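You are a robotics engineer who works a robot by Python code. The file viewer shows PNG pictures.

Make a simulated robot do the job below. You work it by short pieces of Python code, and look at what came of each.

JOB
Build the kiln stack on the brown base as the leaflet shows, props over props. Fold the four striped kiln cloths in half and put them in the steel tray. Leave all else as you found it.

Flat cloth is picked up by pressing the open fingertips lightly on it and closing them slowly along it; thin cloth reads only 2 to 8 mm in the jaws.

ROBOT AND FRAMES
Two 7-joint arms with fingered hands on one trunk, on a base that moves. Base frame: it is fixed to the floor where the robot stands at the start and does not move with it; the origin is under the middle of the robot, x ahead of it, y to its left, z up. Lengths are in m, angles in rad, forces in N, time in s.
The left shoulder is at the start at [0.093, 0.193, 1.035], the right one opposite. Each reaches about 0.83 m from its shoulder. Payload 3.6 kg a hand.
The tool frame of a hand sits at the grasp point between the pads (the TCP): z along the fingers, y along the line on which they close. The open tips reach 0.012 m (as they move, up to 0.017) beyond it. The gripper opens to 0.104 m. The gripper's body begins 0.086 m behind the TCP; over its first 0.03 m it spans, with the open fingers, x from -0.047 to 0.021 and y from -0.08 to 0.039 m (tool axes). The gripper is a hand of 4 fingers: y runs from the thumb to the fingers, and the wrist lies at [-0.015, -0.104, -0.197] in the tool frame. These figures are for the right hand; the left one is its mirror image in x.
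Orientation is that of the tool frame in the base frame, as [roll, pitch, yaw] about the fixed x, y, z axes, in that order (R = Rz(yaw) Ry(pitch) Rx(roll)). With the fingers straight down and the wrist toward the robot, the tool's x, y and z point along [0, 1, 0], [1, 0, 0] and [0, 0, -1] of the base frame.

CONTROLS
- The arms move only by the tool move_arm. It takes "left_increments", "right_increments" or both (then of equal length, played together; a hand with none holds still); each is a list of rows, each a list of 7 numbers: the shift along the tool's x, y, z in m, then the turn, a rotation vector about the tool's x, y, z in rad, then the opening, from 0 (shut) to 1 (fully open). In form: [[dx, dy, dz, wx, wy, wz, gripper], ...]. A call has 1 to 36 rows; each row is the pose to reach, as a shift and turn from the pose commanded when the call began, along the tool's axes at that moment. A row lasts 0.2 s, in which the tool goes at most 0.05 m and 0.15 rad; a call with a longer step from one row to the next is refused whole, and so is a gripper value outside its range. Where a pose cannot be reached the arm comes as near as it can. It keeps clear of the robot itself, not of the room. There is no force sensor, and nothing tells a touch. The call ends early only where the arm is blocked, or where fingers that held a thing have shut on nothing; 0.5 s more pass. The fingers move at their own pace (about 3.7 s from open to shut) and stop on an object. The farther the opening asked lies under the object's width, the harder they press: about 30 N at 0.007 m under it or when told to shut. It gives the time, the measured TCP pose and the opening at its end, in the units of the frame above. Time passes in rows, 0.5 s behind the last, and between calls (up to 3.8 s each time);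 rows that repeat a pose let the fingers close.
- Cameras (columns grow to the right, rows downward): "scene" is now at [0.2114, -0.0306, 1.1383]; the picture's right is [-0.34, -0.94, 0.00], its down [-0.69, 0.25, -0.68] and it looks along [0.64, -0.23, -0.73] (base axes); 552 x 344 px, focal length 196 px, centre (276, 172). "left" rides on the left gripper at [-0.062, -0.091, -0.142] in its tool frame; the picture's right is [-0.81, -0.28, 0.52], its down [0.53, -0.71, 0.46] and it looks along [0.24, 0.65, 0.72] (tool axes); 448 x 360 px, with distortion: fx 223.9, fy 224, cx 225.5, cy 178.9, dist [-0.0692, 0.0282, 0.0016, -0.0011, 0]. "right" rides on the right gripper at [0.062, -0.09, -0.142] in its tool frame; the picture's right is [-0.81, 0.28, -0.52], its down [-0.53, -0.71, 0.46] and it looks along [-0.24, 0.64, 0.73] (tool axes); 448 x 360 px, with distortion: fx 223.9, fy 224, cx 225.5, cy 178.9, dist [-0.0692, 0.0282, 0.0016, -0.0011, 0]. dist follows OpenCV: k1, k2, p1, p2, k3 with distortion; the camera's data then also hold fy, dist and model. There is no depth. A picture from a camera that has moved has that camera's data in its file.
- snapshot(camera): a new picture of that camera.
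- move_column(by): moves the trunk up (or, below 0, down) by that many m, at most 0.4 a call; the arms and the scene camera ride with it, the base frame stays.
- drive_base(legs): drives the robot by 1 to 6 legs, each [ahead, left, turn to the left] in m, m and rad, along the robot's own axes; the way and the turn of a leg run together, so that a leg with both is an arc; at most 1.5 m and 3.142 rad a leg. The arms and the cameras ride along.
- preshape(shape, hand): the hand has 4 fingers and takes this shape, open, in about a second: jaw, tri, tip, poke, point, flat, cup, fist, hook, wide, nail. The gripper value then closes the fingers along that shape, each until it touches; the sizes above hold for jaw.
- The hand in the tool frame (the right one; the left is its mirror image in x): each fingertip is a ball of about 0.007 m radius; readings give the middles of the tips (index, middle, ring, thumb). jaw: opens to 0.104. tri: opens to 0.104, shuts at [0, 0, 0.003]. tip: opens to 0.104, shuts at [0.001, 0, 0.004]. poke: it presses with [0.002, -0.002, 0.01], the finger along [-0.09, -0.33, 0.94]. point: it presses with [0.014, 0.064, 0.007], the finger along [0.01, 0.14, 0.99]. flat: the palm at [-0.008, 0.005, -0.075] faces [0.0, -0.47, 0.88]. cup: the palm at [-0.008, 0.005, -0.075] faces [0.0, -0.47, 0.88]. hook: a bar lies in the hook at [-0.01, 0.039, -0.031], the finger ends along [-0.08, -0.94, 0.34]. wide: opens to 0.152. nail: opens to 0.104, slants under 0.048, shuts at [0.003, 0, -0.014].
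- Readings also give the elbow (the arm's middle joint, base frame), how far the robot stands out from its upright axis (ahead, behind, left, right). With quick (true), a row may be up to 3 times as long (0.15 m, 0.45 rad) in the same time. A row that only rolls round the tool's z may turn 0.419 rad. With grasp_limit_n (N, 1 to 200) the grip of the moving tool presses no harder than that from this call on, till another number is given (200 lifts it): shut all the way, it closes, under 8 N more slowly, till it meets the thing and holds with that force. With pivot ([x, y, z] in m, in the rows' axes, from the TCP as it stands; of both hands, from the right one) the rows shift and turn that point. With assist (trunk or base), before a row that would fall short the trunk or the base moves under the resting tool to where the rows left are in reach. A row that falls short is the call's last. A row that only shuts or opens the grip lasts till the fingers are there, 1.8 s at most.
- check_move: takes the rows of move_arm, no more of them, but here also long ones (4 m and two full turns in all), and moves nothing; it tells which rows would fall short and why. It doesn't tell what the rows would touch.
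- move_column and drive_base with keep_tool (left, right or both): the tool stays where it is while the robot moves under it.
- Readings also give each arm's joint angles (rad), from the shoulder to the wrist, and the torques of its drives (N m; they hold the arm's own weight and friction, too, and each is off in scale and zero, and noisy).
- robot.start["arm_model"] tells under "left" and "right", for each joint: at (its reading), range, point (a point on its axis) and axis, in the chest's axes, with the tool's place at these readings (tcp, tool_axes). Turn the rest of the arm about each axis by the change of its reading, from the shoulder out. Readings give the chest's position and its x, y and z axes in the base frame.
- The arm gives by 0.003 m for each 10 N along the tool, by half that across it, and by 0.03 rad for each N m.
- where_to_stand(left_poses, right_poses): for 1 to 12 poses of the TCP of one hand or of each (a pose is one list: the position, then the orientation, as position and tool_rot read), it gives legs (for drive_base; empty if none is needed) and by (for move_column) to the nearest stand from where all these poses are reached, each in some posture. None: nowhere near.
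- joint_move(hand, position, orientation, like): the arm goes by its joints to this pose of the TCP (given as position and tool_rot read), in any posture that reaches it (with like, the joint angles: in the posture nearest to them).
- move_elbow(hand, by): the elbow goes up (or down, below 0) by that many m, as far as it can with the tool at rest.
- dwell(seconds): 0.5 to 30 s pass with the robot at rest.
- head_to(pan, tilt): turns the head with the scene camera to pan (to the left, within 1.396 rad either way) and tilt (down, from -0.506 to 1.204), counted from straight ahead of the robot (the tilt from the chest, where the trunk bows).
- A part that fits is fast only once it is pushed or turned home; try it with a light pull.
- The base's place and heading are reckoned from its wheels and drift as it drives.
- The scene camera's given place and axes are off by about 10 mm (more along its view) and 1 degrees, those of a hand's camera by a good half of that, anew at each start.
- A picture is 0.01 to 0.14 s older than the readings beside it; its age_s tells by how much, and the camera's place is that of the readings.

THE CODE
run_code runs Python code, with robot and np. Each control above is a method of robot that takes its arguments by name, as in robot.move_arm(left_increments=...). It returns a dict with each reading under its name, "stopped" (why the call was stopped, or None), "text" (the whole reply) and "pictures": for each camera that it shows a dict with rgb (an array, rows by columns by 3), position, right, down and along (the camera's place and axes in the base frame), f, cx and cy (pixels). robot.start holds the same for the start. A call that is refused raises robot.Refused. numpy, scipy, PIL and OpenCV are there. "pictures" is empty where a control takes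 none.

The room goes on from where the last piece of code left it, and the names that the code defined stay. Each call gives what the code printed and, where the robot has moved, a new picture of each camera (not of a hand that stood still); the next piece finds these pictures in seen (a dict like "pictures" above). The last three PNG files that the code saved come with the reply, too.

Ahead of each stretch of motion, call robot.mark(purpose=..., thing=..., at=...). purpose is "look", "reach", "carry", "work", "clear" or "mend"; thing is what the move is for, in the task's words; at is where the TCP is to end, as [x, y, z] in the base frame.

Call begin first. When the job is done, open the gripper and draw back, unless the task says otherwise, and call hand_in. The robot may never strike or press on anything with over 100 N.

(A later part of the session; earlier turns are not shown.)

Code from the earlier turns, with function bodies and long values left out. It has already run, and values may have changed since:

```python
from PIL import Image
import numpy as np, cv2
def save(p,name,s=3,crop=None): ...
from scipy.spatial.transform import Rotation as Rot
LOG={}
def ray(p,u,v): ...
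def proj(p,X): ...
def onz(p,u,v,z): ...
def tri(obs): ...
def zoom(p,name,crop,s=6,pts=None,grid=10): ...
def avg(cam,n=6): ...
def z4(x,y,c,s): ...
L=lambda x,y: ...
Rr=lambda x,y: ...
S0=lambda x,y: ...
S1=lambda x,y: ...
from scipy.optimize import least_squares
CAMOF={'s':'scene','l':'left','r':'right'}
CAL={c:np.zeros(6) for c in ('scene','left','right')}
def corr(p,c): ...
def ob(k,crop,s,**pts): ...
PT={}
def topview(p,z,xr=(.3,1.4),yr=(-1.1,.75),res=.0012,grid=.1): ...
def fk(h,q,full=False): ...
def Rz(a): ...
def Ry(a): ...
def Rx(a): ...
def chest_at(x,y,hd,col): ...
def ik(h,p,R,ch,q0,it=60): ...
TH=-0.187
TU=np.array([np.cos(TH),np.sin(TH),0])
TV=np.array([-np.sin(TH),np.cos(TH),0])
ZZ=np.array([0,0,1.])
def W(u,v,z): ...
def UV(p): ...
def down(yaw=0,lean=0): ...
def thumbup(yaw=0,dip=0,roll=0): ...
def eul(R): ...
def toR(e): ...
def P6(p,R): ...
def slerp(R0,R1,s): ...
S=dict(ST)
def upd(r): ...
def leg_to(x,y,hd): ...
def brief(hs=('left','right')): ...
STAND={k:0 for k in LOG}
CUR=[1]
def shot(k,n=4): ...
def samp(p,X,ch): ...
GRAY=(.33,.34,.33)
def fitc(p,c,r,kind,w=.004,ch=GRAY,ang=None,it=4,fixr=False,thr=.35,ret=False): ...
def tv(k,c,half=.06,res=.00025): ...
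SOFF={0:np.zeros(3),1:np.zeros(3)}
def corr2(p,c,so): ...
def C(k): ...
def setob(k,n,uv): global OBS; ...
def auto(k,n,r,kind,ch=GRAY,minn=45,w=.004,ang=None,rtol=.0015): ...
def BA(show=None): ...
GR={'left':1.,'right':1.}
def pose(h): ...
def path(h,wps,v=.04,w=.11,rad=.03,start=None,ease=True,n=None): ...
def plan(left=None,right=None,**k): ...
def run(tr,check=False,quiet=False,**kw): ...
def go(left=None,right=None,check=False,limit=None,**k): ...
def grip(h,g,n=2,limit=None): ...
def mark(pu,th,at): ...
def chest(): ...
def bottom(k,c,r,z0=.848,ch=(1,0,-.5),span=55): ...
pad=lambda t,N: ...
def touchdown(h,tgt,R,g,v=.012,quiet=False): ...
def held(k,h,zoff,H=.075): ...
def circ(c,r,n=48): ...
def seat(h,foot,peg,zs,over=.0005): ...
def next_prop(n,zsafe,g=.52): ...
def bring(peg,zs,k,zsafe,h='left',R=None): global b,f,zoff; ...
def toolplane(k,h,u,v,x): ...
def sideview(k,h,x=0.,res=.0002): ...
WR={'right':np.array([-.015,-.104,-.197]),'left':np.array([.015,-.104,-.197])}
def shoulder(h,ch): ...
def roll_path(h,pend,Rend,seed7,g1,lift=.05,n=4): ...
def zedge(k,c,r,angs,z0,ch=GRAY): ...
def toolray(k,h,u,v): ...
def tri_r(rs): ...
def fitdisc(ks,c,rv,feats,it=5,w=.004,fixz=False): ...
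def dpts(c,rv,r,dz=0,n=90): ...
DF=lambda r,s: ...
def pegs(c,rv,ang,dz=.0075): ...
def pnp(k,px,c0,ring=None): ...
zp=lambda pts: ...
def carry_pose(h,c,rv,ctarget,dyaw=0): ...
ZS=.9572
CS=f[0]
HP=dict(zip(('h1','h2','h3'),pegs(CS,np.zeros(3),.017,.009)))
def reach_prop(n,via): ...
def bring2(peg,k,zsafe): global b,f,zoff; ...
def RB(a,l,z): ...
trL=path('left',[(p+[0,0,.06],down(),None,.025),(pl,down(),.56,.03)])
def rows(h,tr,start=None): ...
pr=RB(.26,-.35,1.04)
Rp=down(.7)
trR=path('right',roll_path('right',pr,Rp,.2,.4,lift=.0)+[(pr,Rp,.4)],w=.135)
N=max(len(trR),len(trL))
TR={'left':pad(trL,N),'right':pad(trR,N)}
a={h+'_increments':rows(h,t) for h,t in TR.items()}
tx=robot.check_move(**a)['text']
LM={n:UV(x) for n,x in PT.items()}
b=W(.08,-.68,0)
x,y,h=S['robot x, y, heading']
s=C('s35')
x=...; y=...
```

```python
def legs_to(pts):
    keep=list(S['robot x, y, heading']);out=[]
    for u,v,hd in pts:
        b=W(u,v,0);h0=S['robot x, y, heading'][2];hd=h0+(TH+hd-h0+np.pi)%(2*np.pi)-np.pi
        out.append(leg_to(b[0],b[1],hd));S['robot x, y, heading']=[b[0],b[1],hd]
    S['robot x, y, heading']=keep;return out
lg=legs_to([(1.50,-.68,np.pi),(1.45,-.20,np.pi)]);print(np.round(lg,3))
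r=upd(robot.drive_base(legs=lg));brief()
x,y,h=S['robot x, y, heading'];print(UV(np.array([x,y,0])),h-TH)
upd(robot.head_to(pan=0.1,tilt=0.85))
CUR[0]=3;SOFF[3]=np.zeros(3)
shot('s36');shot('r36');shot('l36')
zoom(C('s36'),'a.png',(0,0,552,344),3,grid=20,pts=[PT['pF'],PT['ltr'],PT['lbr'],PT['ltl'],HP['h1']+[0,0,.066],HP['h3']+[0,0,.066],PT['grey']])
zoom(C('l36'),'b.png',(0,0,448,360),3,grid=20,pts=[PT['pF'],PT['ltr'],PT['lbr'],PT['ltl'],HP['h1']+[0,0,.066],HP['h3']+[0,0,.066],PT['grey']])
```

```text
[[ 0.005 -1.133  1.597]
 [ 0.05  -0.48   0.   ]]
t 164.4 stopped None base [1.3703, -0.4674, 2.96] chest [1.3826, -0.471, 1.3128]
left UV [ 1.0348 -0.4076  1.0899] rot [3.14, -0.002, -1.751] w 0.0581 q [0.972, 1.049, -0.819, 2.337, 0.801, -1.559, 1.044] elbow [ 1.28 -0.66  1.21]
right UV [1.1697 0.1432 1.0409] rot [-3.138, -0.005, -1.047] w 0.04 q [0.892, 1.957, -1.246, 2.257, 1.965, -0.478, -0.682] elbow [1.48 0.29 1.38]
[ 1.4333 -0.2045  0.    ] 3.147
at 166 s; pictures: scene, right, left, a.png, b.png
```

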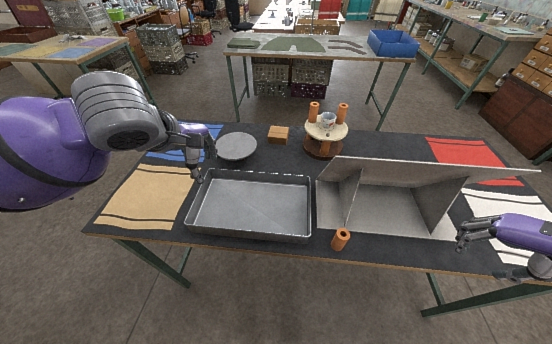

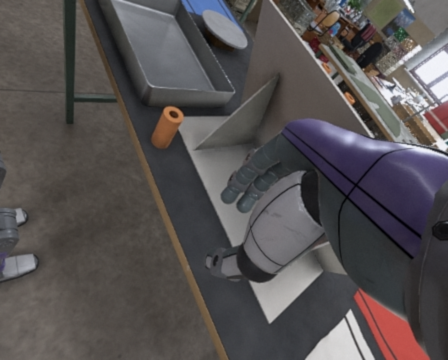

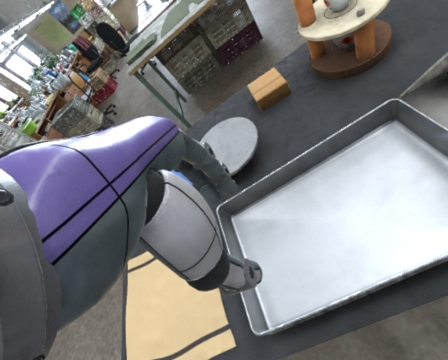

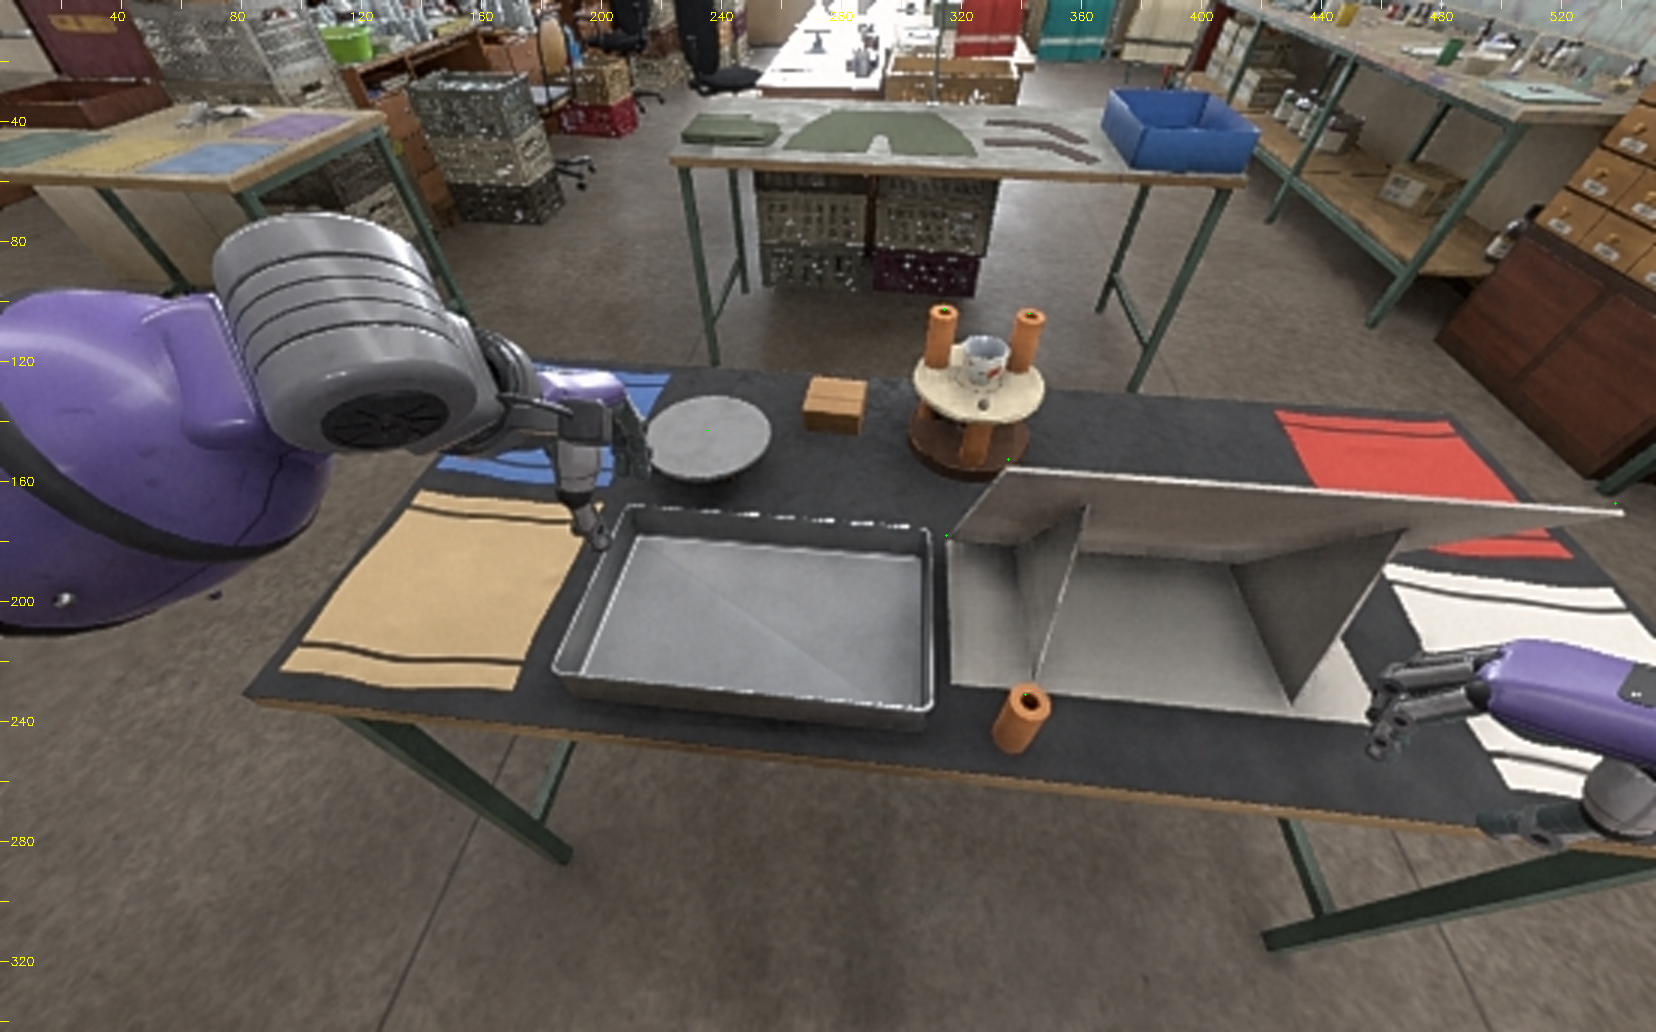

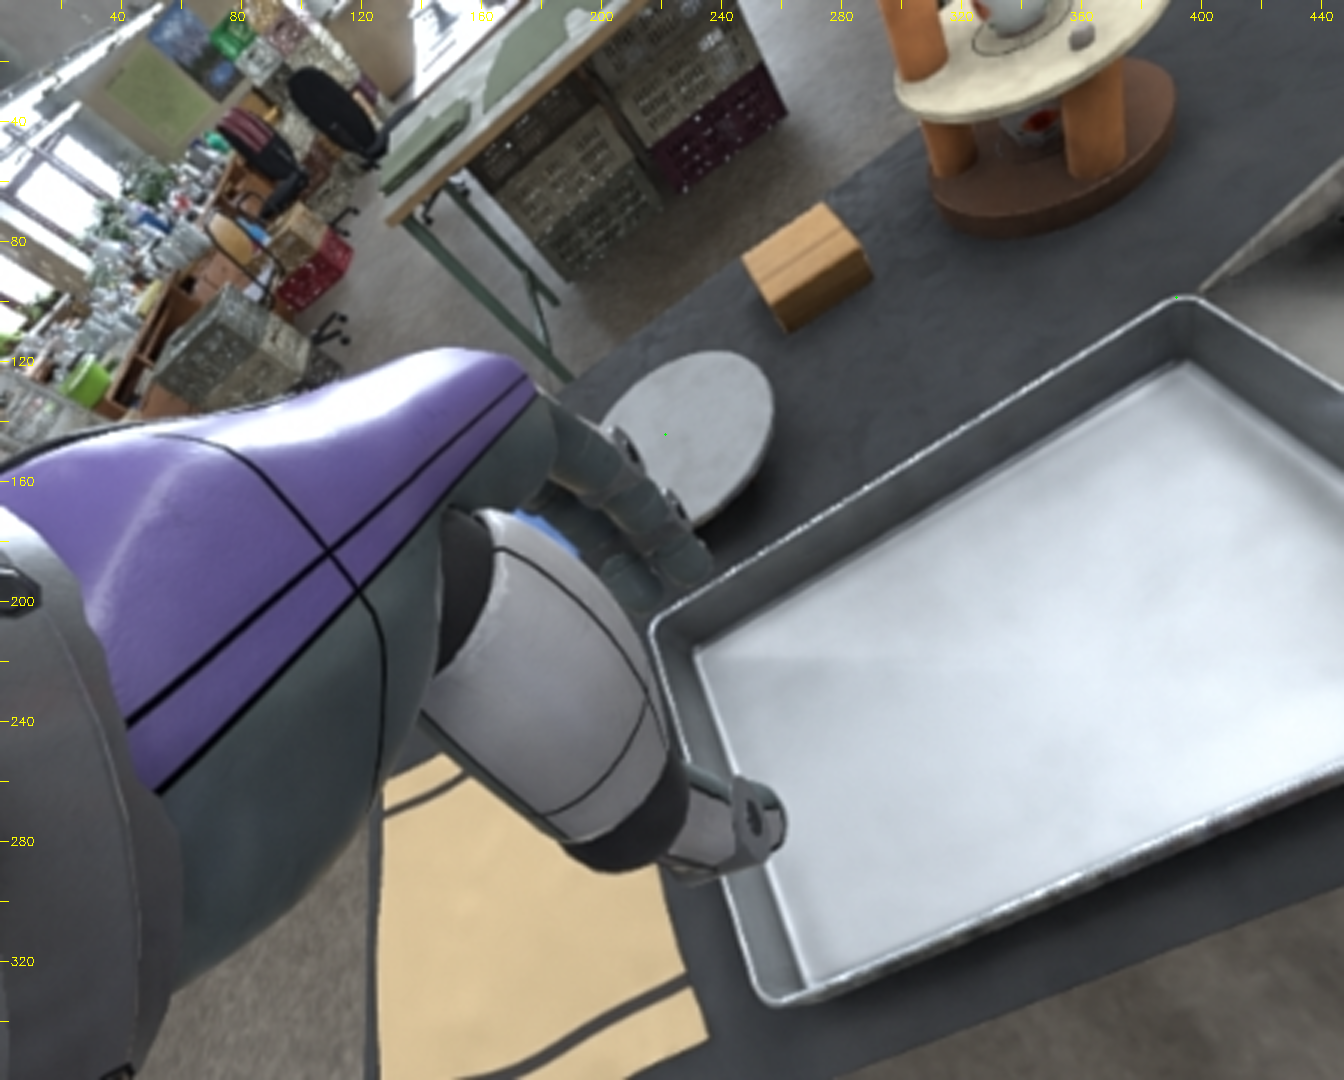

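```python
O=np.zeros(3)
def W(u,v,z): return O+u*TU+v*TV+z*ZZ
def UV(p): d=np.array(p)-O;return np.array([d@TU,d@TV,d[2]])
def UVd(d): return np.array([d@TU,d@TV,d[2]])
FRAME={0:(O.copy(),TH),1:(O.copy(),TH),2:(O.copy(),TH)}
def setframe(o,th):
    global O,TH,TU,TV
    O=np.array(o,float);TH=th;TU=np.array([np.cos(TH),np.sin(TH),0]);TV=np.array([-np.sin(TH),np.cos(TH),0]);FRAME[CUR[0]]=(O.copy(),TH)
def C(k):
    q=corr2(LOG[k],CAL[CAMOF[k[0]]],SOFF.get(STAND[k],np.zeros(3)));o,th=FRAME.get(STAND[k],(O,TH));R=Rz(TH-th)
    q['position']=O+R@(q['position']-o)
    for n in('right','down','along'): q[n]=R@q[n]
    return q
def run(tr,check=False,quiet=False,**kw):
    N=len(next(iter(tr.values())));nch=int(np.ceil(N/36));m=int(np.ceil(N/nch));st={h:pose(h) for h in tr}
    if check:
        tx=robot.check_move(**{h+'_increments':rows(h,t[::-1][::nch][::-1]) for h,t in tr.items()})['text'];print(tx.split('\n')[0] if 'every row' in tx else tx);return 'every row is in reach' in tx
    for i in range(0,N,m):
        r=upd(robot.move_arm(**{h+'_increments':rows(h,t[i:i+m],st[h]) for h,t in tr.items()},**kw))
        for h,t in tr.items(): GR[h]=t[i:i+m][-1][2];st[h]=t[i:i+m][-1][:2]
        if r['stopped']: print('STOPPED',r['text']);break
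    if not quiet:
        brief(list(tr))
        for h,t in tr.items(): print('  err mm',(UVd(pose(h)[0]-t[-1][0])*1000).round(1),'rot',Rot.from_matrix(pose(h)[1]@t[-1][1].T).as_rotvec().round(3))
    return r
def register(obs,piv=(.85,-.2)):
    """obs: (picture, uvz, pixel)"""
    FRAME[CUR[0]]=(O.copy(),TH);cams={k:C(k) for k,_,_ in obs};P0=W(*piv,0)
    def tf(x,X): return P0+[x[0],x[1],0]+Rz(x[2])@(X-P0)
    o=least_squares(lambda x:np.concatenate([proj(cams[k],tf(x,W(*L)))[0]-px for k,L,px in obs]),np.zeros(3),loss='soft_l1',f_scale=.5,x_scale=.01)
    print('shift',UVd(np.r_[o.x[:2],0]),'yaw',round(o.x[2],4),'res',o.fun.round(1))
    setframe(tf(o.x,O),TH+o.x[2])
px=lambda x,y,s=3,c=(0,0):np.array([c[0]+x/s-.5,c[1]+y/s-.5])
def cpx(k,guess,r,kind,ch=GRAY,**kw):
    f=fitc(C(k),guess,r,kind,ch=ch,**kw);print(k,UV(f[0]),round(f[1],4),f[3]);return proj(C(k),f[0])[0]
LM['t1']=np.r_[.6116,-.0313,ZS+.075];LM['t3']=np.r_[LM['uh3'][:2],ZS+.075];LM['grey']=np.array([.7215,-.4405,.8984])
obs=[('s36',LM['t1'],cpx('s36',onz(C('s36'),*px(1031,316),1.032),.0077,'up',(1,0,0))),('s36',LM['t3'],cpx('s36',onz(C('s36'),*px(943,312),1.032),.0077,'up',(1,0,0))),
('s36',LM['grey'],cpx('s36',onz(C('s36'),*px(709,435),.8984),.085,'down',w=.008,ang=np.r_[90:270:4])),('s36',LM['ltr'],px(1007,466)),('s36',LM['ltl'],px(1623,511)),('s36',LM['uh2'],px(984,402)),('l36',LM['uh2'],px(1081,31))]
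register(obs)
pf=tri([(C('s36'),*cpx('s36',onz(C('s36'),*px(1030,701),.924),.0078,'up',(1,0,0))),(C('r36'),*cpx('r36',onz(C('r36'),173,114,.924),.0078,'up',(1,0,0)))]);print('F',UV(pf[0]),pf[1])
zoom(C('r36'),'a.png',(90,0,330,200),5)
zoom(C('s36'),'b.png',(170,140,400,270),7)
```

```text
s36 [ 0.6183 -0.0285  1.032 ] 0.007 60
s36 [ 0.6194 -0.1376  1.032 ] 0.0073 66
s36 [ 0.7285 -0.4395  0.8984] 0.0842 34
shift [ 0.007  -0.0003  0.    ] yaw -0.0033 res [-0.6  0.   0.   0.1 -0.2 -0.2  0.4 -0.1  0.3  0.5  0.  -0.1 -1.1 -0.2]
s36 [ 1.0776 -0.0627  0.924 ] 0.0078 72
r36 [ 1.0774 -0.0613  0.924 ] 0.0077 72
F [ 1.0768 -0.0623  0.9228] [array([ 0. , -0.1]), array([-0.1,  0. ])]
at 166 s; pictures: a.png, b.png
```

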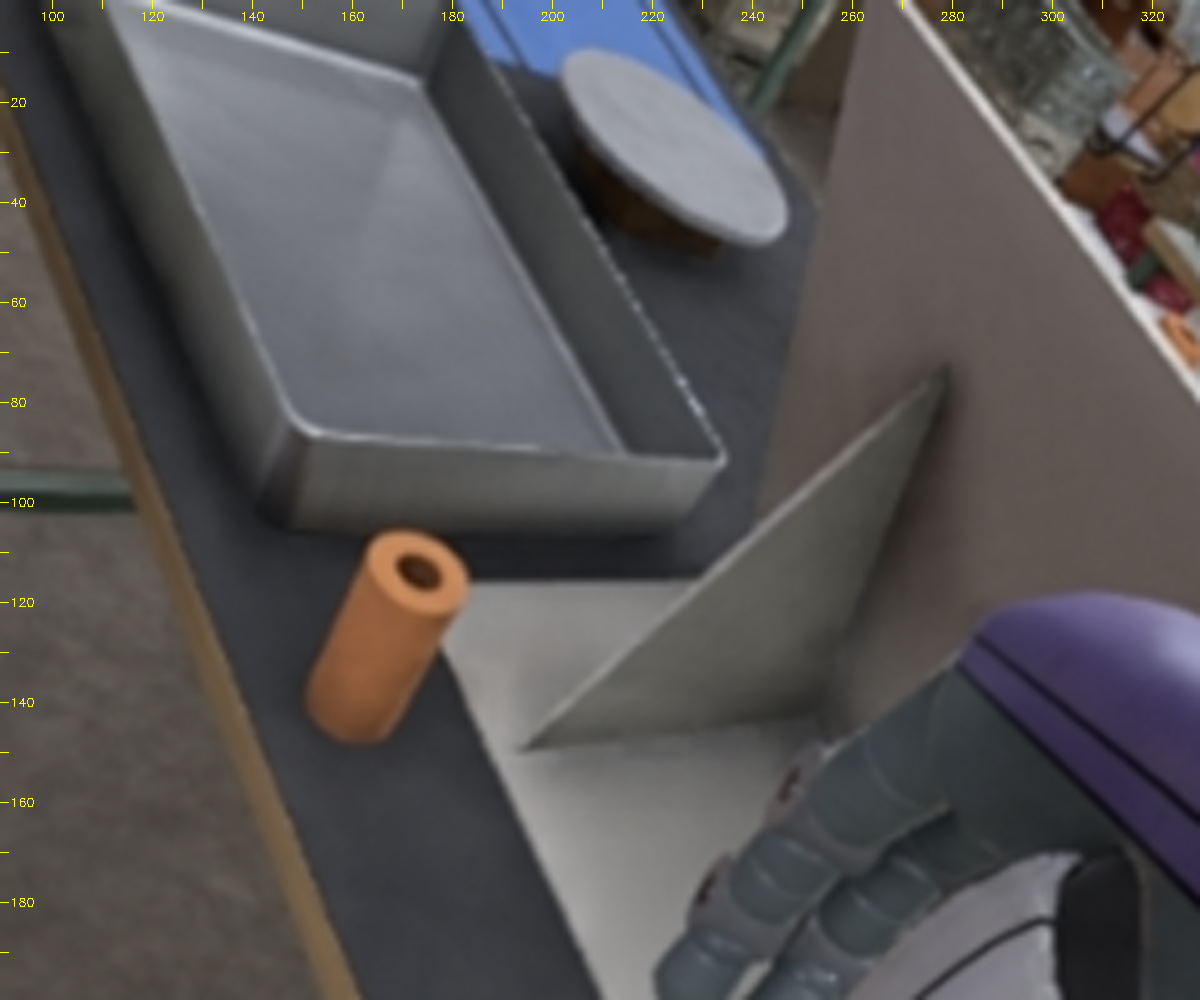

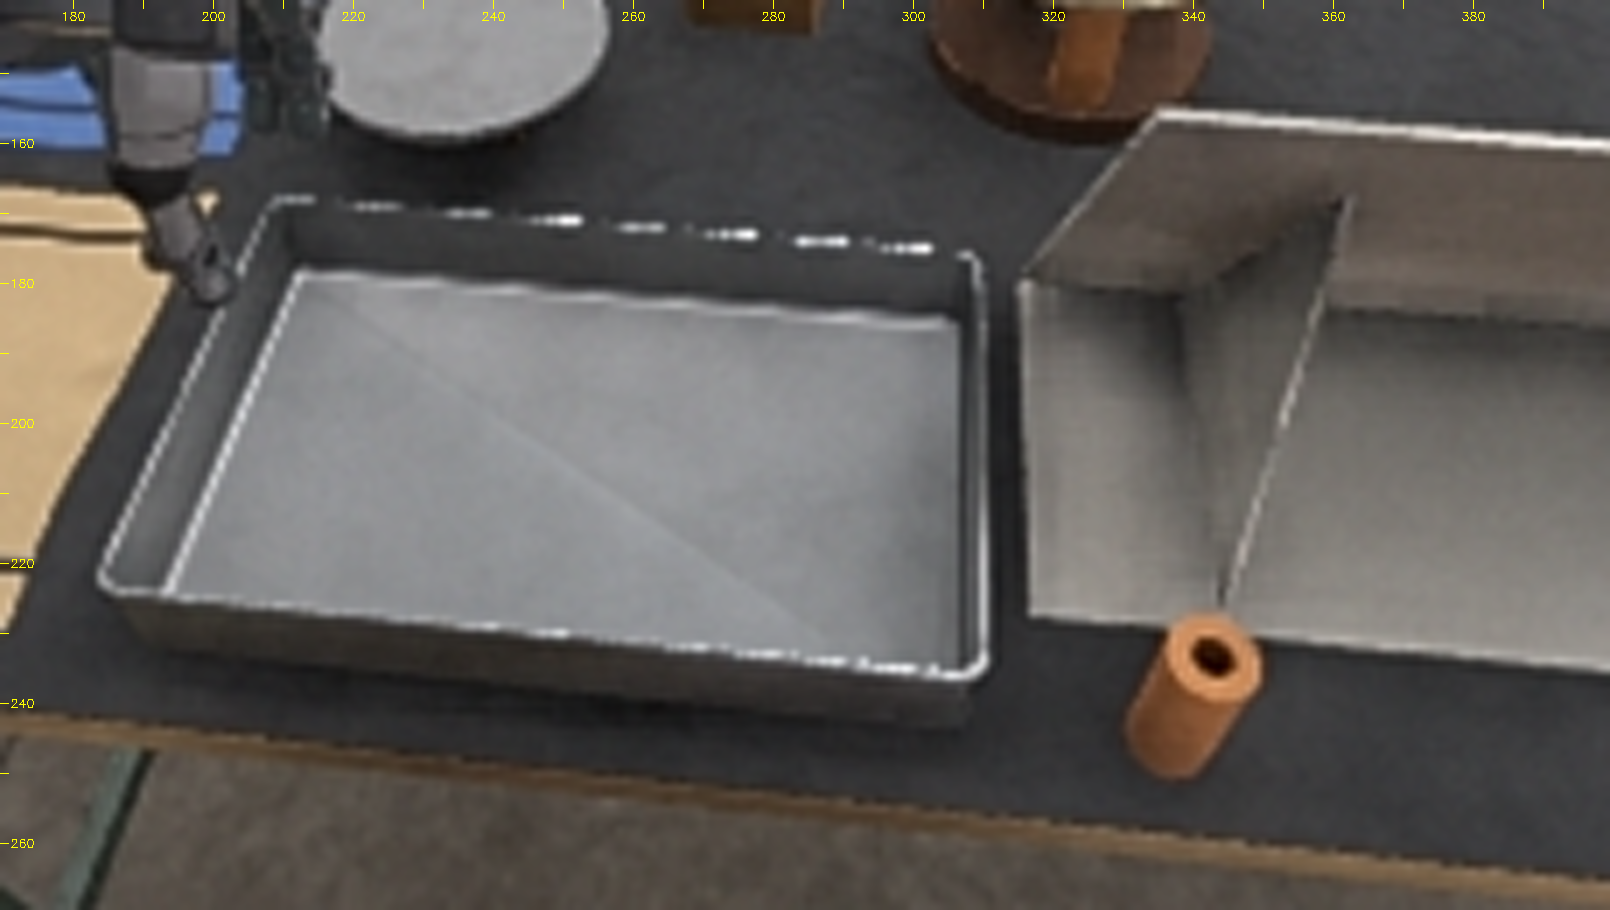

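```python
A=lambda x,y:(C('r36'),*px(x,y,5,(90,0)));B=lambda x,y:(C('s36'),*px(x,y,7,(170,140)));L=lambda x,y:(C('l36'),*px(x,y))
for n,o in dict(ribtop=[A(946,368),B(1352,197)],ribfoot=[A(523,750),B(1224,607)],trayBL=[A(305,432),B(983,672)],trayFL=[A(724,459),B(975,256),L(1186,297)],trayFR=[B(275,202),L(652,625)],trayBR=[B(103,585),L(768,1000)],floorFR=[B(300,272),L(696,655),A(420,82)],floorFL=[B(958,322),L(1186,362)]).items():
    X,e=tri(o);print(n,UV(X),e)
for x,y in[(100,722),(1500,877)]: print('edge',UV(onz(C('s36'),*px(x,y,7,(170,140)),.849)))
def dn(yaw=0,lean=0): return down(np.pi+yaw,lean)
qL=np.array(S['left_joint angles'])
F=W(1.0772,-.062,.912)
for yaw in(0,-.5,-.9):
    for z in(0,.07):
        q,e,el=ik('left',F+[0,0,z],dn(yaw),chest(),qL);print(yaw,z,q.round(2),round(e,4),UV(el).round(2),UV(F+[0,0,z]+dn(yaw)@WR['left']).round(2))
def chest_at(x,y,hd,col):
    cx=np.interp(col,[-.26,0,.2,.27],[.11,.0754,.034,-.0125]);cz=np.interp(col,[-.26,0,.2,.27],[.79,1.047,1.2424,1.313]);pit=np.interp(col,[-.26,0,.2,.27],[.85,.63,.376,np.arcsin(S['chest axes'][0][2]*-1) if S['chest position'][2]>1.3 else PIT27])
    return np.array([x,y,0])+Rz(hd)@[cx,0,cz],Rz(hd)@Ry(pit)
PIT27=np.arcsin(-S['chest axes'][0][2]);print(PIT27)
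def tu(yaw,dip=0): return thumbup(yaw,dip)
for u0,v0,hd,col in[(1.33,-.28,0,.17),(1.33,-.30,-.2,.17),(1.33,-.33,-.3,.12)]:
    b=W(u0,v0,0);ch=chest_at(b[0],b[1],TH+np.pi+hd,col);print('--',u0,v0,hd,col,UV(shoulder('left',ch)))
    for n,p,R,s7 in[('peg',W(.705,-.083,1.02),dn(-.5),.8),('peg up',W(.705,-.083,1.07),dn(-.5),.8),('lid pre',W(.71,-.55,.895),tu(np.pi/2+.05,.36),-2),('lid',W(.715,-.497,.895),tu(np.pi/2+.05,.36),-2),('lid put',W(.672,-.133,1.037),tu(2.09,-.1),-2),('lid put2',W(.672,-.133,1.06),tu(2.09,-.1),-2)]:
        sd=qL.copy();sd[6]=s7;q,e,el=ik('left',p,R,ch,sd,it=120);print(' ',n,q.round(2),round(e,4),UV(el).round(2),np.linalg.norm(p+R@WR['left']-shoulder('left',ch)).round(3))
```

```text
ribtop [ 0.9595 -0.0314  1.0542] [array([-0.4,  0.1]), array([ 0.1, -0.2])]
ribfoot [ 1.0159 -0.0315  0.8508] [array([-0.6,  0.1]), array([ 0.1, -0.4])]
trayBL [ 1.0812 -0.1453  0.9017] [array([-0.3,  0. ]), array([ 0. , -0.2])]
trayFL [ 0.8711 -0.1458  0.9047] [array([-0.2, -0.1]), array([0.2, 0.2]), array([-0.6, -0.5])]
trayFR [ 0.8733 -0.4952  0.909 ] [array([ 0.3, -0.1]), array([-0.2,  0.5])]
trayBR [ 1.0805 -0.499   0.9008] [array([0.3, 0. ]), array([-0.5,  0.4])]
floorFR [ 0.8735 -0.4946  0.8557] [array([ 0.4, -0.2]), array([-0.5, -0.2]), array([-0.7, -0. ])]
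floorFL [ 0.8793 -0.15    0.8624] [array([-0.1,  0.2]), array([-0.1, -0.5])]
edge [ 1.1165 -0.5043  0.849 ]
edge [1.1204 0.0602 0.849 ]
0 0 [ 0.87 -0.01 -1.44  1.67  0.08 -1.69  1.44] 0.0001 [ 1.21 -0.36  1.08] [ 1.18 -0.08  1.11]
0 0.07 [ 1.32 -0.02 -1.67  1.8   0.54 -1.73  1.78] 0.0 [ 1.13 -0.36  1.19] [ 1.18 -0.08  1.18]
-0.5 0 [ 0.89  0.14 -1.42  1.77  0.23 -1.37  1.01] 0.0 [ 1.2  -0.41  1.09] [ 1.16 -0.13  1.11]
-0.5 0.07 [ 1.02  0.12 -1.37  1.9   0.37 -1.53  1.03] 0.0 [ 1.18 -0.41  1.12] [ 1.16 -0.13  1.18]
-0.9 0 [ 0.93  0.21 -1.39  1.76  0.49 -1.13  0.58] 0.0 [ 1.19 -0.44  1.1 ] [ 1.13 -0.15  1.11]
-0.9 0.07 [ 1.04  0.21 -1.33  1.89  0.59 -1.29  0.61] 0.0 [ 1.17 -0.43  1.12] [ 1.13 -0.15  1.18]
0.13480794401994445
-- 1.33 -0.28 0 0.17 [ 1.2715 -0.4726  1.205 ]
  peg [ 1.91 -0.26 -1.31  0.72  1.01 -1.12  0.51] 0.0001 [ 0.98 -0.36  1.19] 0.583
  peg up [ 2.01 -0.28 -1.31  0.68  1.11 -1.17  0.48] 0.0001 [ 0.98 -0.36  1.22] 0.586
  lid pre [ 1.32  0.77 -0.74  0.99  1.58 -1.53 -2.98] 0.4226 [ 1.07 -0.68  1.08] 0.601
  lid [ 1.31  0.75 -0.8   1.11  1.58 -1.47 -2.98] 0.3887 [ 1.07 -0.67  1.07] 0.579
  lid put [ 1.84  0.28 -1.63  1.27  1.56 -0.42 -2.98] 0.0673 [ 0.97 -0.53  1.16] 0.519
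  lid put2 [ 1.88  0.29 -1.6   1.29  1.56 -0.46 -2.98] 0.0618 [ 0.97 -0.53  1.17] 0.516
-- 1.33 -0.3 -0.2 0.17 [ 1.2344 -0.4771  1.205 ]
  peg [ 1.77 -0.02 -1.08  1.    0.75 -1.31  0.6 ] 0.0 [ 0.94 -0.38  1.15] 0.555
  peg up [ 1.89 -0.02 -1.12  0.97  0.86 -1.35  0.6 ] 0.0 [ 0.94 -0.38  1.19] 0.558
  lid pre [ 0.97  0.98 -0.39  1.21  1.58 -1.52 -2.98] 0.4006 [ 1.07 -0.7   1.06] 0.566
  lid [ 1.    0.96 -0.48  1.31  1.58 -1.45 -2.98] 0.367 [ 1.06 -0.69  1.06] 0.543
  lid put [ 2.22  0.4  -2.23  1.46  0.86 -0.05 -2.09] 0.0001 [ 0.93 -0.52  1.26] 0.486
  lid put2 [ 2.3   0.39 -2.28  1.48  1.12 -0.03 -2.28] 0.0002 [ 0.93 -0.52  1.28] 0.483
-- 1.33 -0.33 -0.3 0.12 [ 1.2078 -0.4938  1.155 ]
  peg [ 1.93  0.06 -1.09  1.06  0.81 -1.41  0.67] 0.0 [ 0.91 -0.39  1.13] 0.548
  peg up [ 2.06  0.04 -1.13  0.99  0.92 -1.43  0.66] 0.0 [ 0.91 -0.39  1.17] 0.556
  lid pre [ 0.8   1.06 -0.07  1.41  1.59 -1.6  -2.98] 0.3608 [ 1.05 -0.73  1.02] 0.525
  lid [ 0.87  1.05 -0.2   1.51  1.58 -1.52 -2.98] 0.3271 [ 1.04 -0.72  1.02] 0.503
  lid put [ 2.23  0.6  -1.95  1.59  1.18 -0.32 -2.52] 0.0001 [ 0.9  -0.56  1.19] 0.462
  lid put2 [ 2.24  0.61 -1.88  1.6   1.27 -0.39 -2.62] 0.0001 [ 0.91 -0.56  1.2 ] 0.461
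at 166 s; pictures: none, as the robot has not moved
```

```python
RF=dn(-.5);F=W(1.0772,-.0618,.9118)
mark('reach','sixth prop',F)
tr=plan(left=[(W(1.09,-.17,1.0),RF,.54,.04),(F+[0,0,.042]+.003*TU,RF,.54,.025)])
assert run(tr,check=True);run(tr)
shot('l37');f=fitc(C('l37'),W(1.0772,-.0618,.924),.0081,'up',ch=(1,0,0));print(UV(f[0]),f[1:])
F=np.r_[f[0][:2],.912]
go(left=[(F,RF,.47,.015)])
assert np.linalg.norm(pose('left')[0]-F)<.004
grip('left',.1,n=1,limit=12)
p0,_=pose('left');zoff=.924-p0[2]
shot('l38');f,b=held('l38','left',zoff);print(UV(f[0]),f[1:],UV(b[0]),b[1:4])
```

```text
every row is in reach
t 168.8 stopped None base [1.3703, -0.4672, 2.96] chest [1.3824, -0.4703, 1.3128]
left UV [ 1.0797 -0.0615  0.9539] rot [-3.141, -0.003, -2.257] w 0.057 q [0.916, 0.117, -1.353, 1.862, 0.272, -1.497, 0.984] elbow [ 1.2  -0.41  1.09]
  err mm [-0.5  0.3  0.1] rot [-0.003  0.001  0.004]
[ 1.0778 -0.0614  0.924 ] (np.float64(0.008219835478100132), 1.835883233276825e-06, 72)
t 170.3 stopped None base [1.3703, -0.4672, 2.96] chest [1.3824, -0.4703, 1.3128]
left UV [ 1.0781 -0.0614  0.912 ] rot [3.138, 0.003, -2.265] w 0.0477 q [0.874, 0.136, -1.401, 1.777, 0.223, -1.37, 0.997] elbow [ 1.21 -0.41  1.08]
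  err mm [ 0.3 -0.   0. ] rot [ 0.005  0.001 -0.004]
left w 0.0259 tips [[-0.0083, 0.0188, 0.0048], [0.0092, 0.0184, 0.0042], [0.0248, -0.0068, -0.0597], [-0.0004, -0.0221, 0.0021]] None
[ 1.0773 -0.0606  0.924 ] (0.0081, 0.00015132367304085924, 54) [ 1.0773 -0.0625  0.849 ] (0.017, 6.790301321652967e-06, 36)
at 172 s; pictures: scene, left
```

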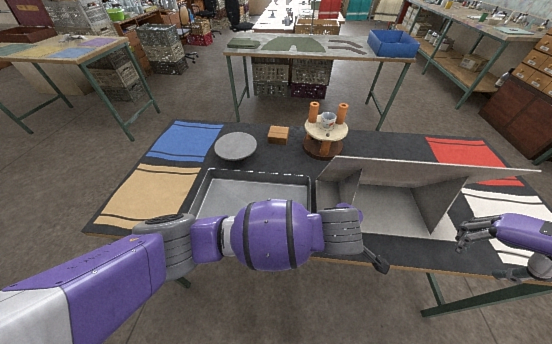

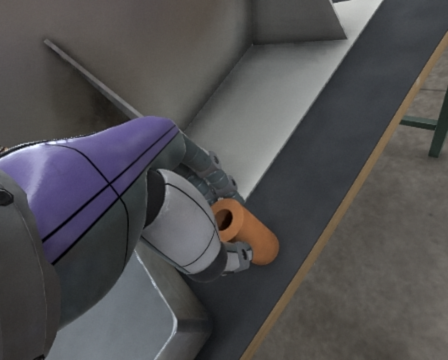

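```python
shot('s38')
mark('carry','sixth prop',W(.705,-.083,1.02))
go(left=[(p0+[0,0,.075]+.012*TU,RF,None,.025),(W(1.04,-.29,1.11),dn(-.3),None,.04)])
upd(robot.drive_base(legs=legs_to([(1.33,-.30,np.pi-.2)])))
upd(robot.move_column(by=-.1));brief()
x,y,h=S['robot x, y, heading'];print(UV(np.array([x,y,0])),h-TH)
CUR[0]=4;FRAME[4]=(O.copy(),TH)
shot('s39');shot('l39');shot('r39')
MK=lambda:[W(*LM[n]) for n in('t1','t3','uh2','grey','ltr','ltl')]
zoom(C('s39'),'a.png',(0,0,552,344),3,grid=20,pts=MK())
zoom(C('l39'),'b.png',(0,0,448,360),3,grid=20,pts=MK())
```

```text
t 174.5 stopped None base [1.3703, -0.4672, 2.96] chest [1.3824, -0.4704, 1.3128]
left UV [ 1.04   -0.2897  1.1103] rot [-3.14, -0.002, -2.061] w 0.0255 q [1.054, 0.691, -0.85, 2.328, 0.794, -1.724, 0.899] elbow [ 1.21 -0.58  1.17]
  err mm [0.  0.3 0.3] rot [-0.003 -0.     0.   ]
t 178.2 stopped None base [1.2529, -0.5418, 2.752] chest [1.223, -0.5312, 1.2356]
left UV [ 0.9348 -0.3038  1.0345] rot [3.138, -0.002, -2.272] w 0.0241 q [1.232, 0.663, -0.777, 2.508, 0.78, -1.88, 0.965] elbow [ 1.   -0.61  1.07]
right UV [1.1441 0.0953 0.9649] rot [-3.135, -0.007, -1.26] w 0.04 q [1.14, 2.122, -1.342, 2.367, 2.126, -0.408, -0.899] elbow [1.46 0.16 1.34]
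[ 1.3252 -0.2976  0.    ] 2.9423041798822664
at 178 s; pictures: scene, right, left, a.png, b.png
```

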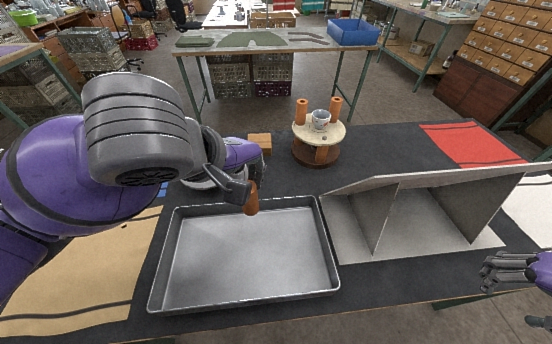

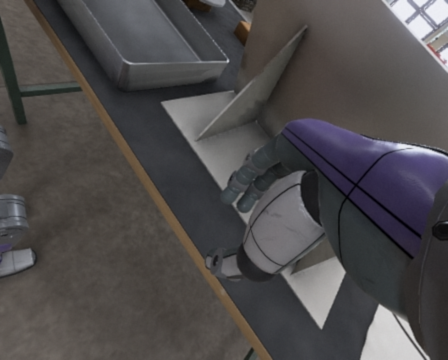

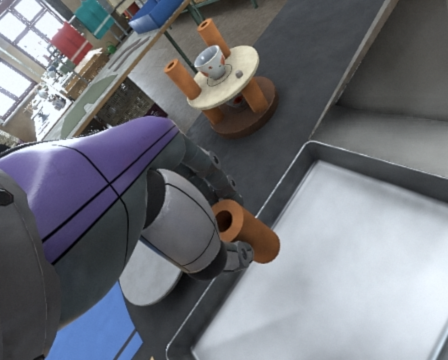

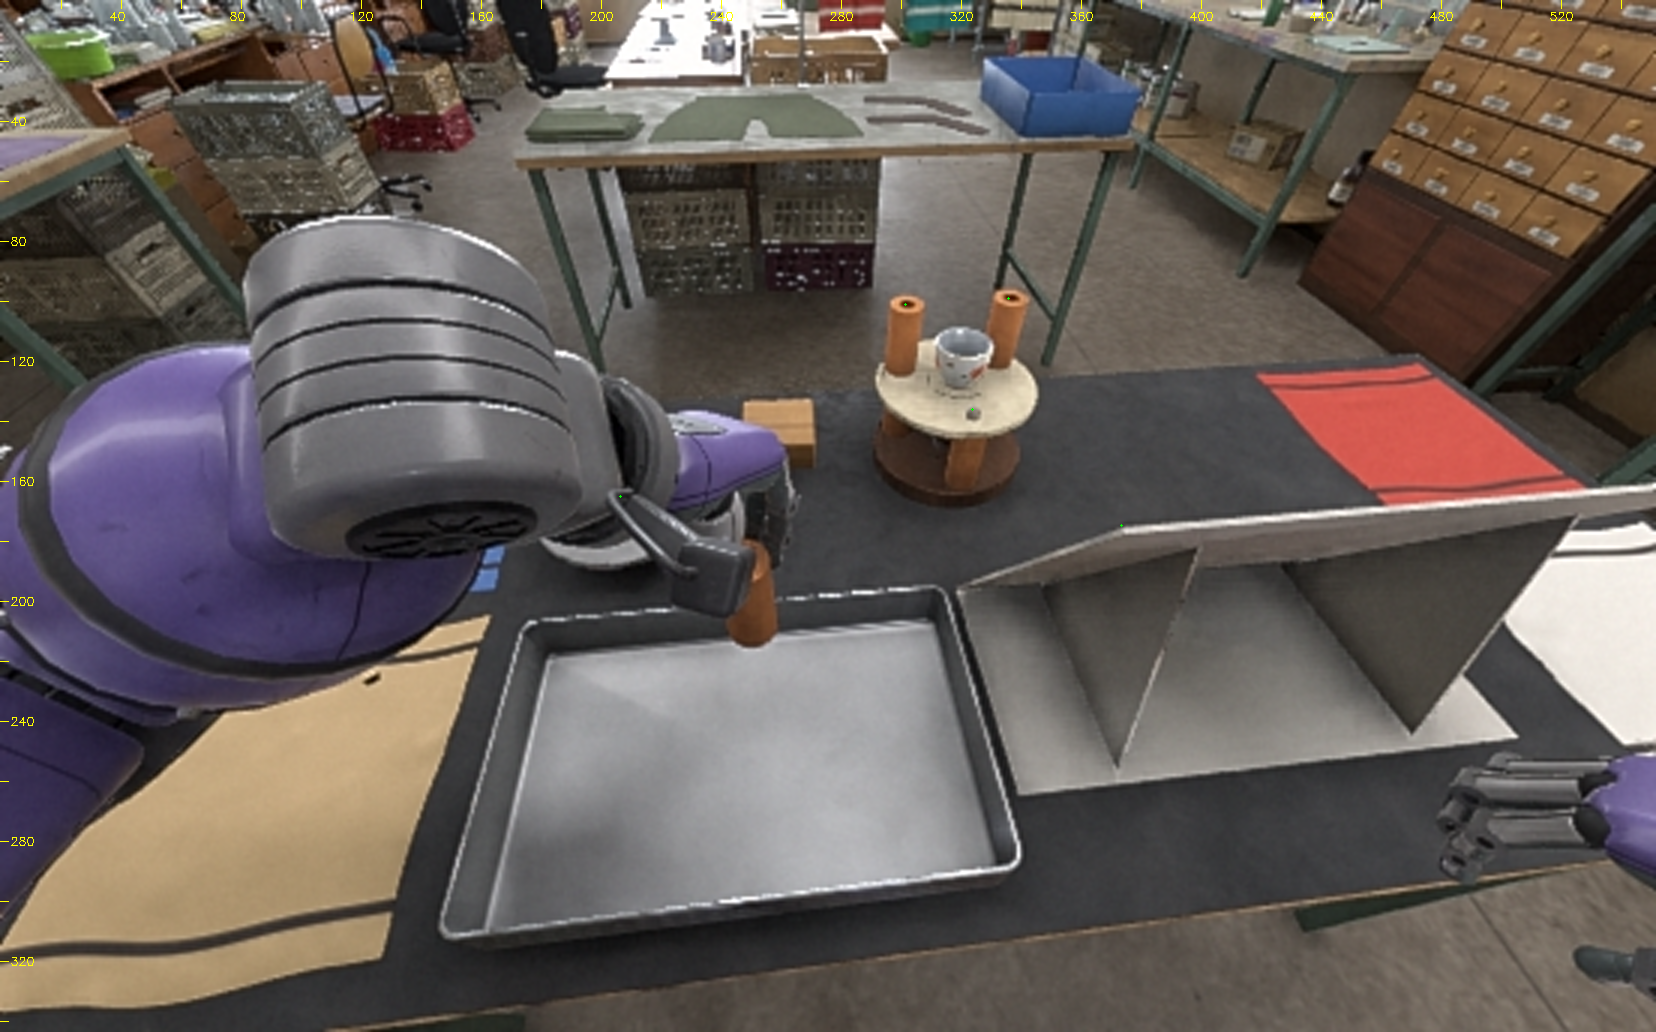

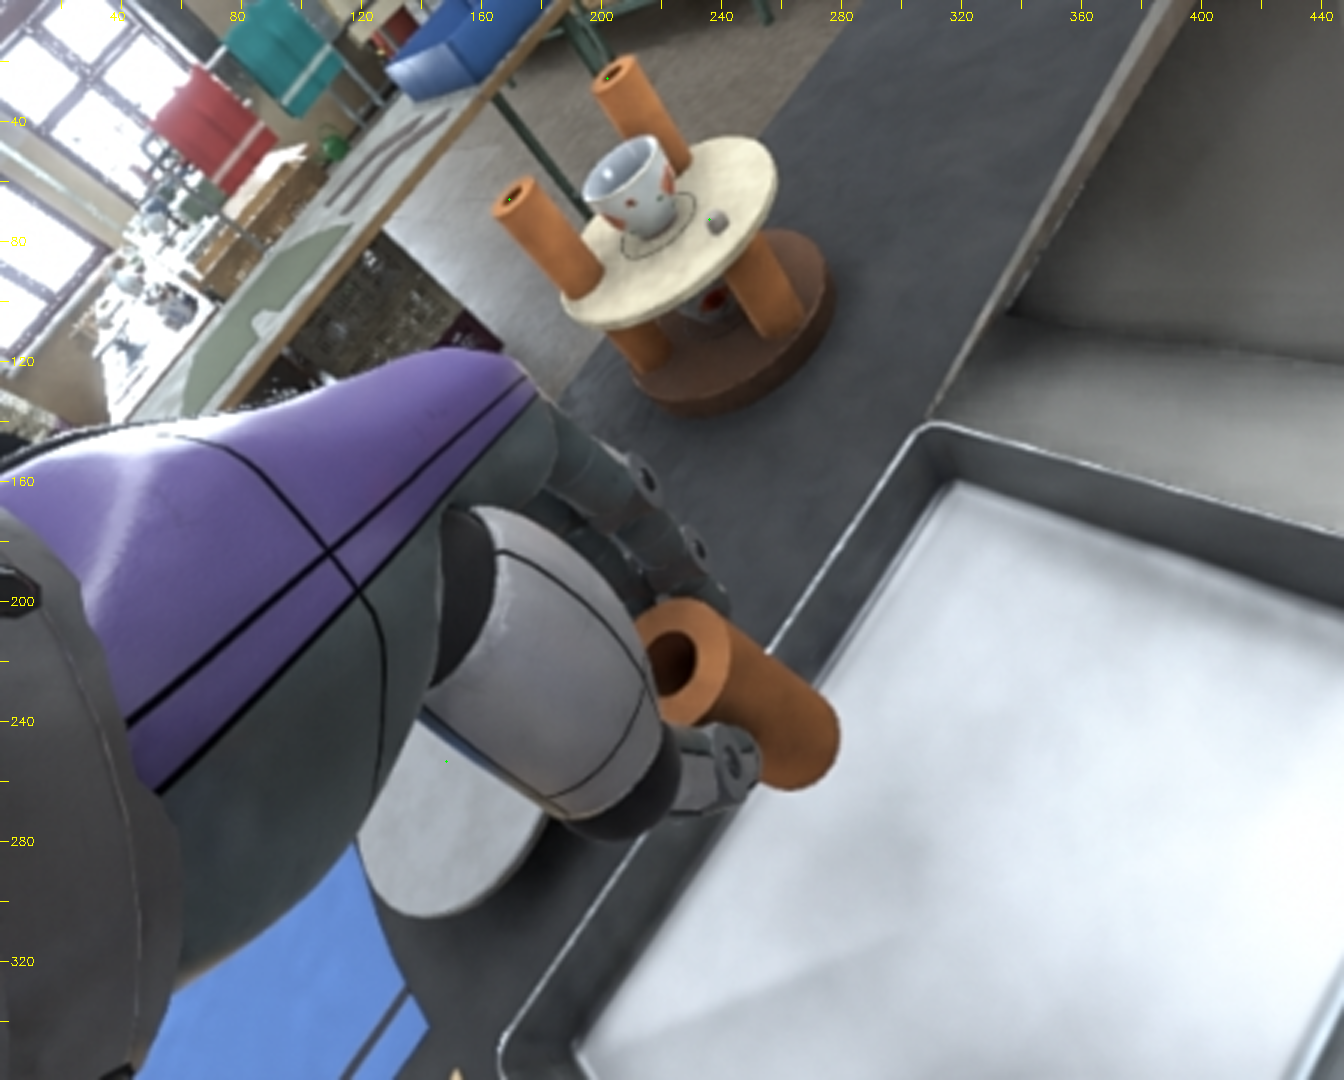

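```python
RF=dn(-.5)
mark('carry','sixth prop',W(.705,-.083,1.02))
tr=plan(left=[(W(.82,-.235,1.05),RF,None,.035),(W(.728,-.122,1.047),RF,None,.025)])
assert run(tr,check=True);run(tr)
shot('l40');shot('s40');f,b=held('l40','left',zoff);print(UV(f[0]),f[1:],UV(b[0]),b[1:4])
g=fitc(C('l40'),W(*LM['CS']),.0845,'down',w=.005,ang=np.r_[-40:120:3]);print('rim',UV(g[0]),g[1:])
g=fitc(C('l40'),W(*LM['t1']),.008,'up',ch=(1,0,0));print('t1',UV(g[0]),g[1:])
zoom(C('l40'),'a.png',(150,70,400,320),5,pts=np.vstack([circ(b[0],.017),circ(f[0],.008),circ(W(*LM['CS']),.0845),circ(W(*LM['uh2']),.004,16)]))
```

```text
every row is in reach
t 181.0 stopped None base [1.2529, -0.5418, 2.752] chest [1.2225, -0.5309, 1.2344]
left UV [ 0.7279 -0.1221  1.0443] rot [-3.138, -0.002, -2.264] w 0.0241 q [1.63, 0.098, -0.96, 1.283, 0.661, -1.463, 0.607] elbow [ 0.94 -0.42  1.14]
  err mm [-0.1 -0.1 -2.7] rot [-0.004 -0.001 -0.003]
[ 0.7277 -0.1222  1.0563] (0.0081, 0.00014846633320724813, 60) [ 0.7281 -0.1224  0.9813] (0.017, 8.28659228179103e-06, 36)
rim [ 0.6469 -0.0802  0.9572] (np.float64(0.08391538083546907), 0.00025216032770747354, 37)
t1 [ 0.6131 -0.0272  1.0322] (np.float64(0.008034409852518095), 1.867312112487432e-05, 72)
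at 181 s; pictures: scene, left, a.png
```

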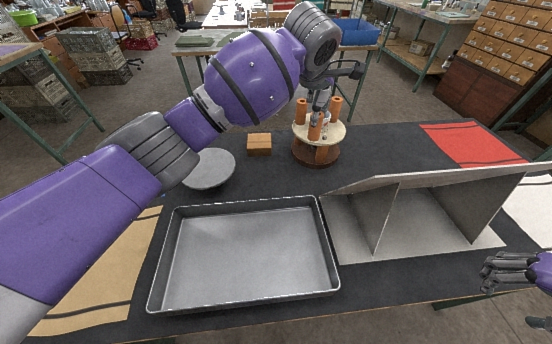

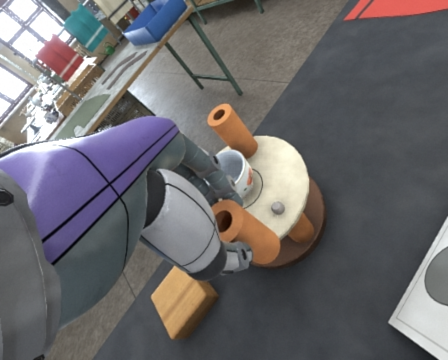

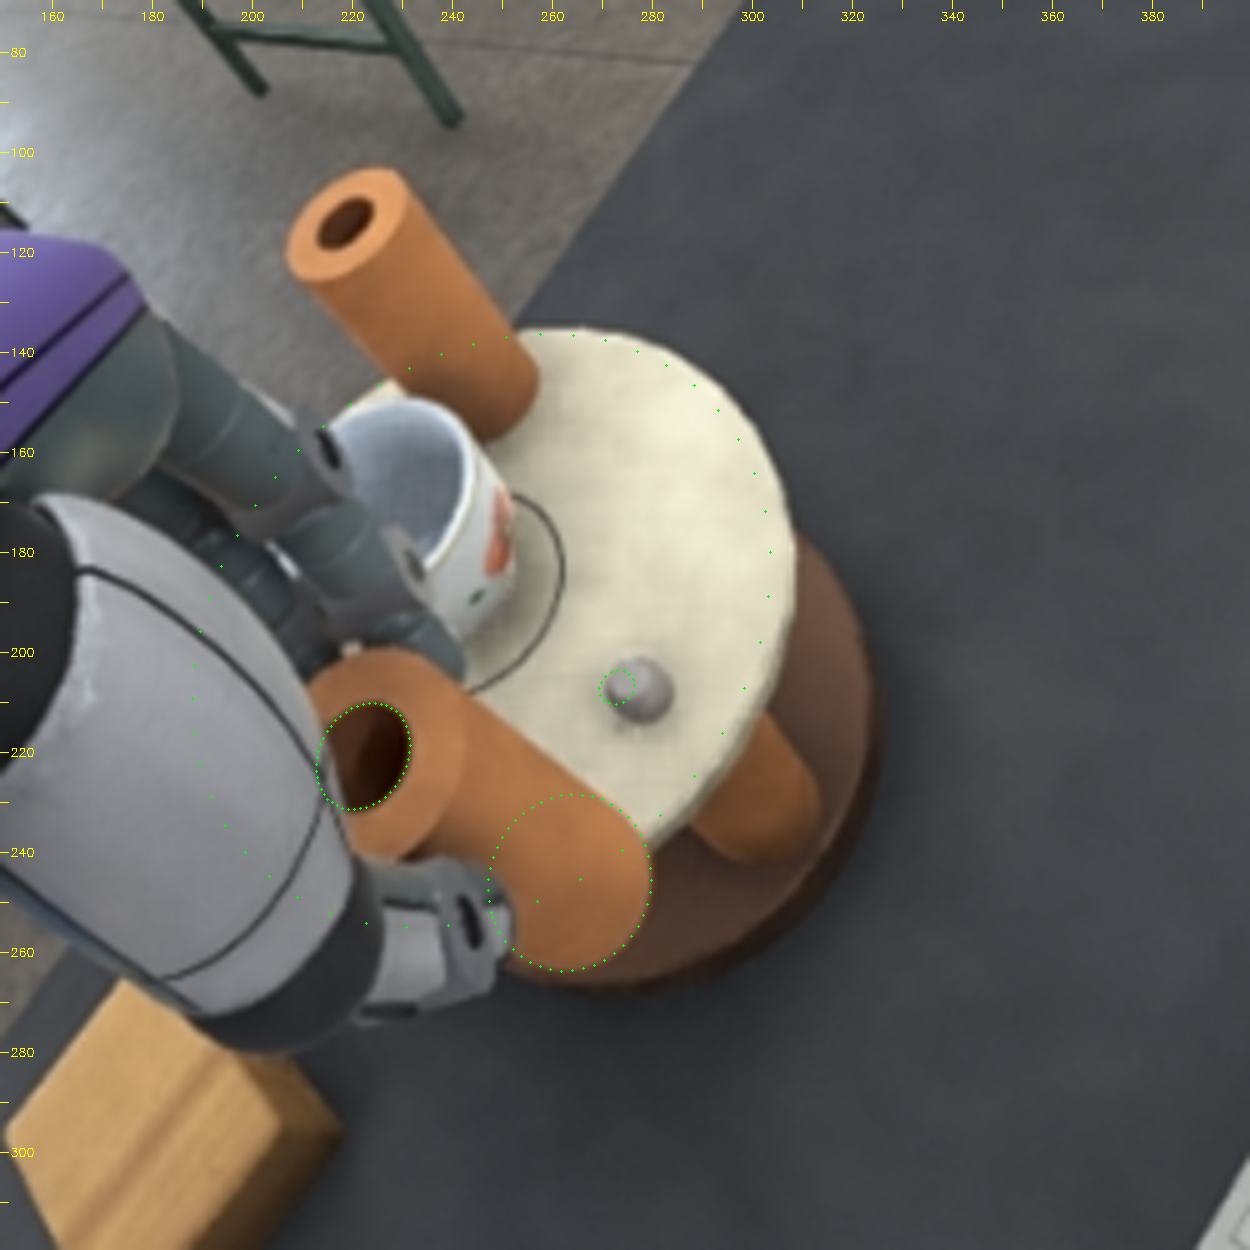

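```python
l=C('l40')
ring=fitc(l,W(.645,-.0805,ZS),.03,'dark',ang=np.r_[-20:110:4],fixr=True);print('ring',UV(ring[0]),ring[1:])
pb=fitc(l,onz(l,*px(642,691,5,(150,70)),ZS),.007,'up',w=.002,ang=np.r_[-60:120:6]);print('peg base',UV(pb[0]),pb[1:])
ptop=onz(l,*px(622,686,5,(150,70)),ZS+.0092);print('peg top',UV(ptop))
peg=np.r_[(pb[0][:2]+ptop[:2])/2,ZS+.009]
p,R=pose('left');d=np.r_[peg[:2]-b[0][:2],0]
go(left=[(p+d+[0,0,.002],R,None,.014),(p+d+[0,0,ZS+.016-b[0][2]],R,None,.008)])
shot('l41');shot('s41');f,b=held('l41','left',zoff);print(UV(f[0]),f[1:],UV(b[0]),b[1:4],'peg',UV(peg))
g=fitc(C('l41'),W(.6131,-.0272,1.0322),.008,'up',ch=(1,0,0));print('t1',UV(g[0]),g[1:])
zoom(C('s41'),'a.png',(280,85,360,170),12,pts=np.vstack([circ(b[0],.017,24),circ(peg,.004,8)]))
```

```text
ring [ 0.6448 -0.0806  0.9572] (0.03, 3.2824072417163286e-05, 27)
peg base [ 0.7058 -0.0802  0.9572] (np.float64(0.008206792109593046), 0.00019560723174592322, 29)
peg top [ 0.7062 -0.0819  0.9664]
t 182.8 stopped None base [1.2529, -0.5418, 2.752] chest [1.2228, -0.5312, 1.2352]
left UV [ 0.7058 -0.0811  1.0365] rot [-3.138, -0.002, -2.262] w 0.0241 q [1.744, -0.028, -1.091, 0.974, 0.747, -1.29, 0.593] elbow [ 0.94 -0.38  1.17]
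  err mm [ 0.  -0.4  0.3] rot [0.    0.    0.002]
[ 0.7056 -0.0813  1.0485] (0.0081, 0.00014653621220841583, 62) [ 0.7056 -0.0814  0.9735] (0.017, 2.911034264004367e-06, 36) peg [ 0.706  -0.081   0.9662]
t1 [ 0.6128 -0.027   1.0322] (np.float64(0.007990526422464766), 7.239056303639732e-06, 69)
at 183 s; pictures: scene, left, a.png
```

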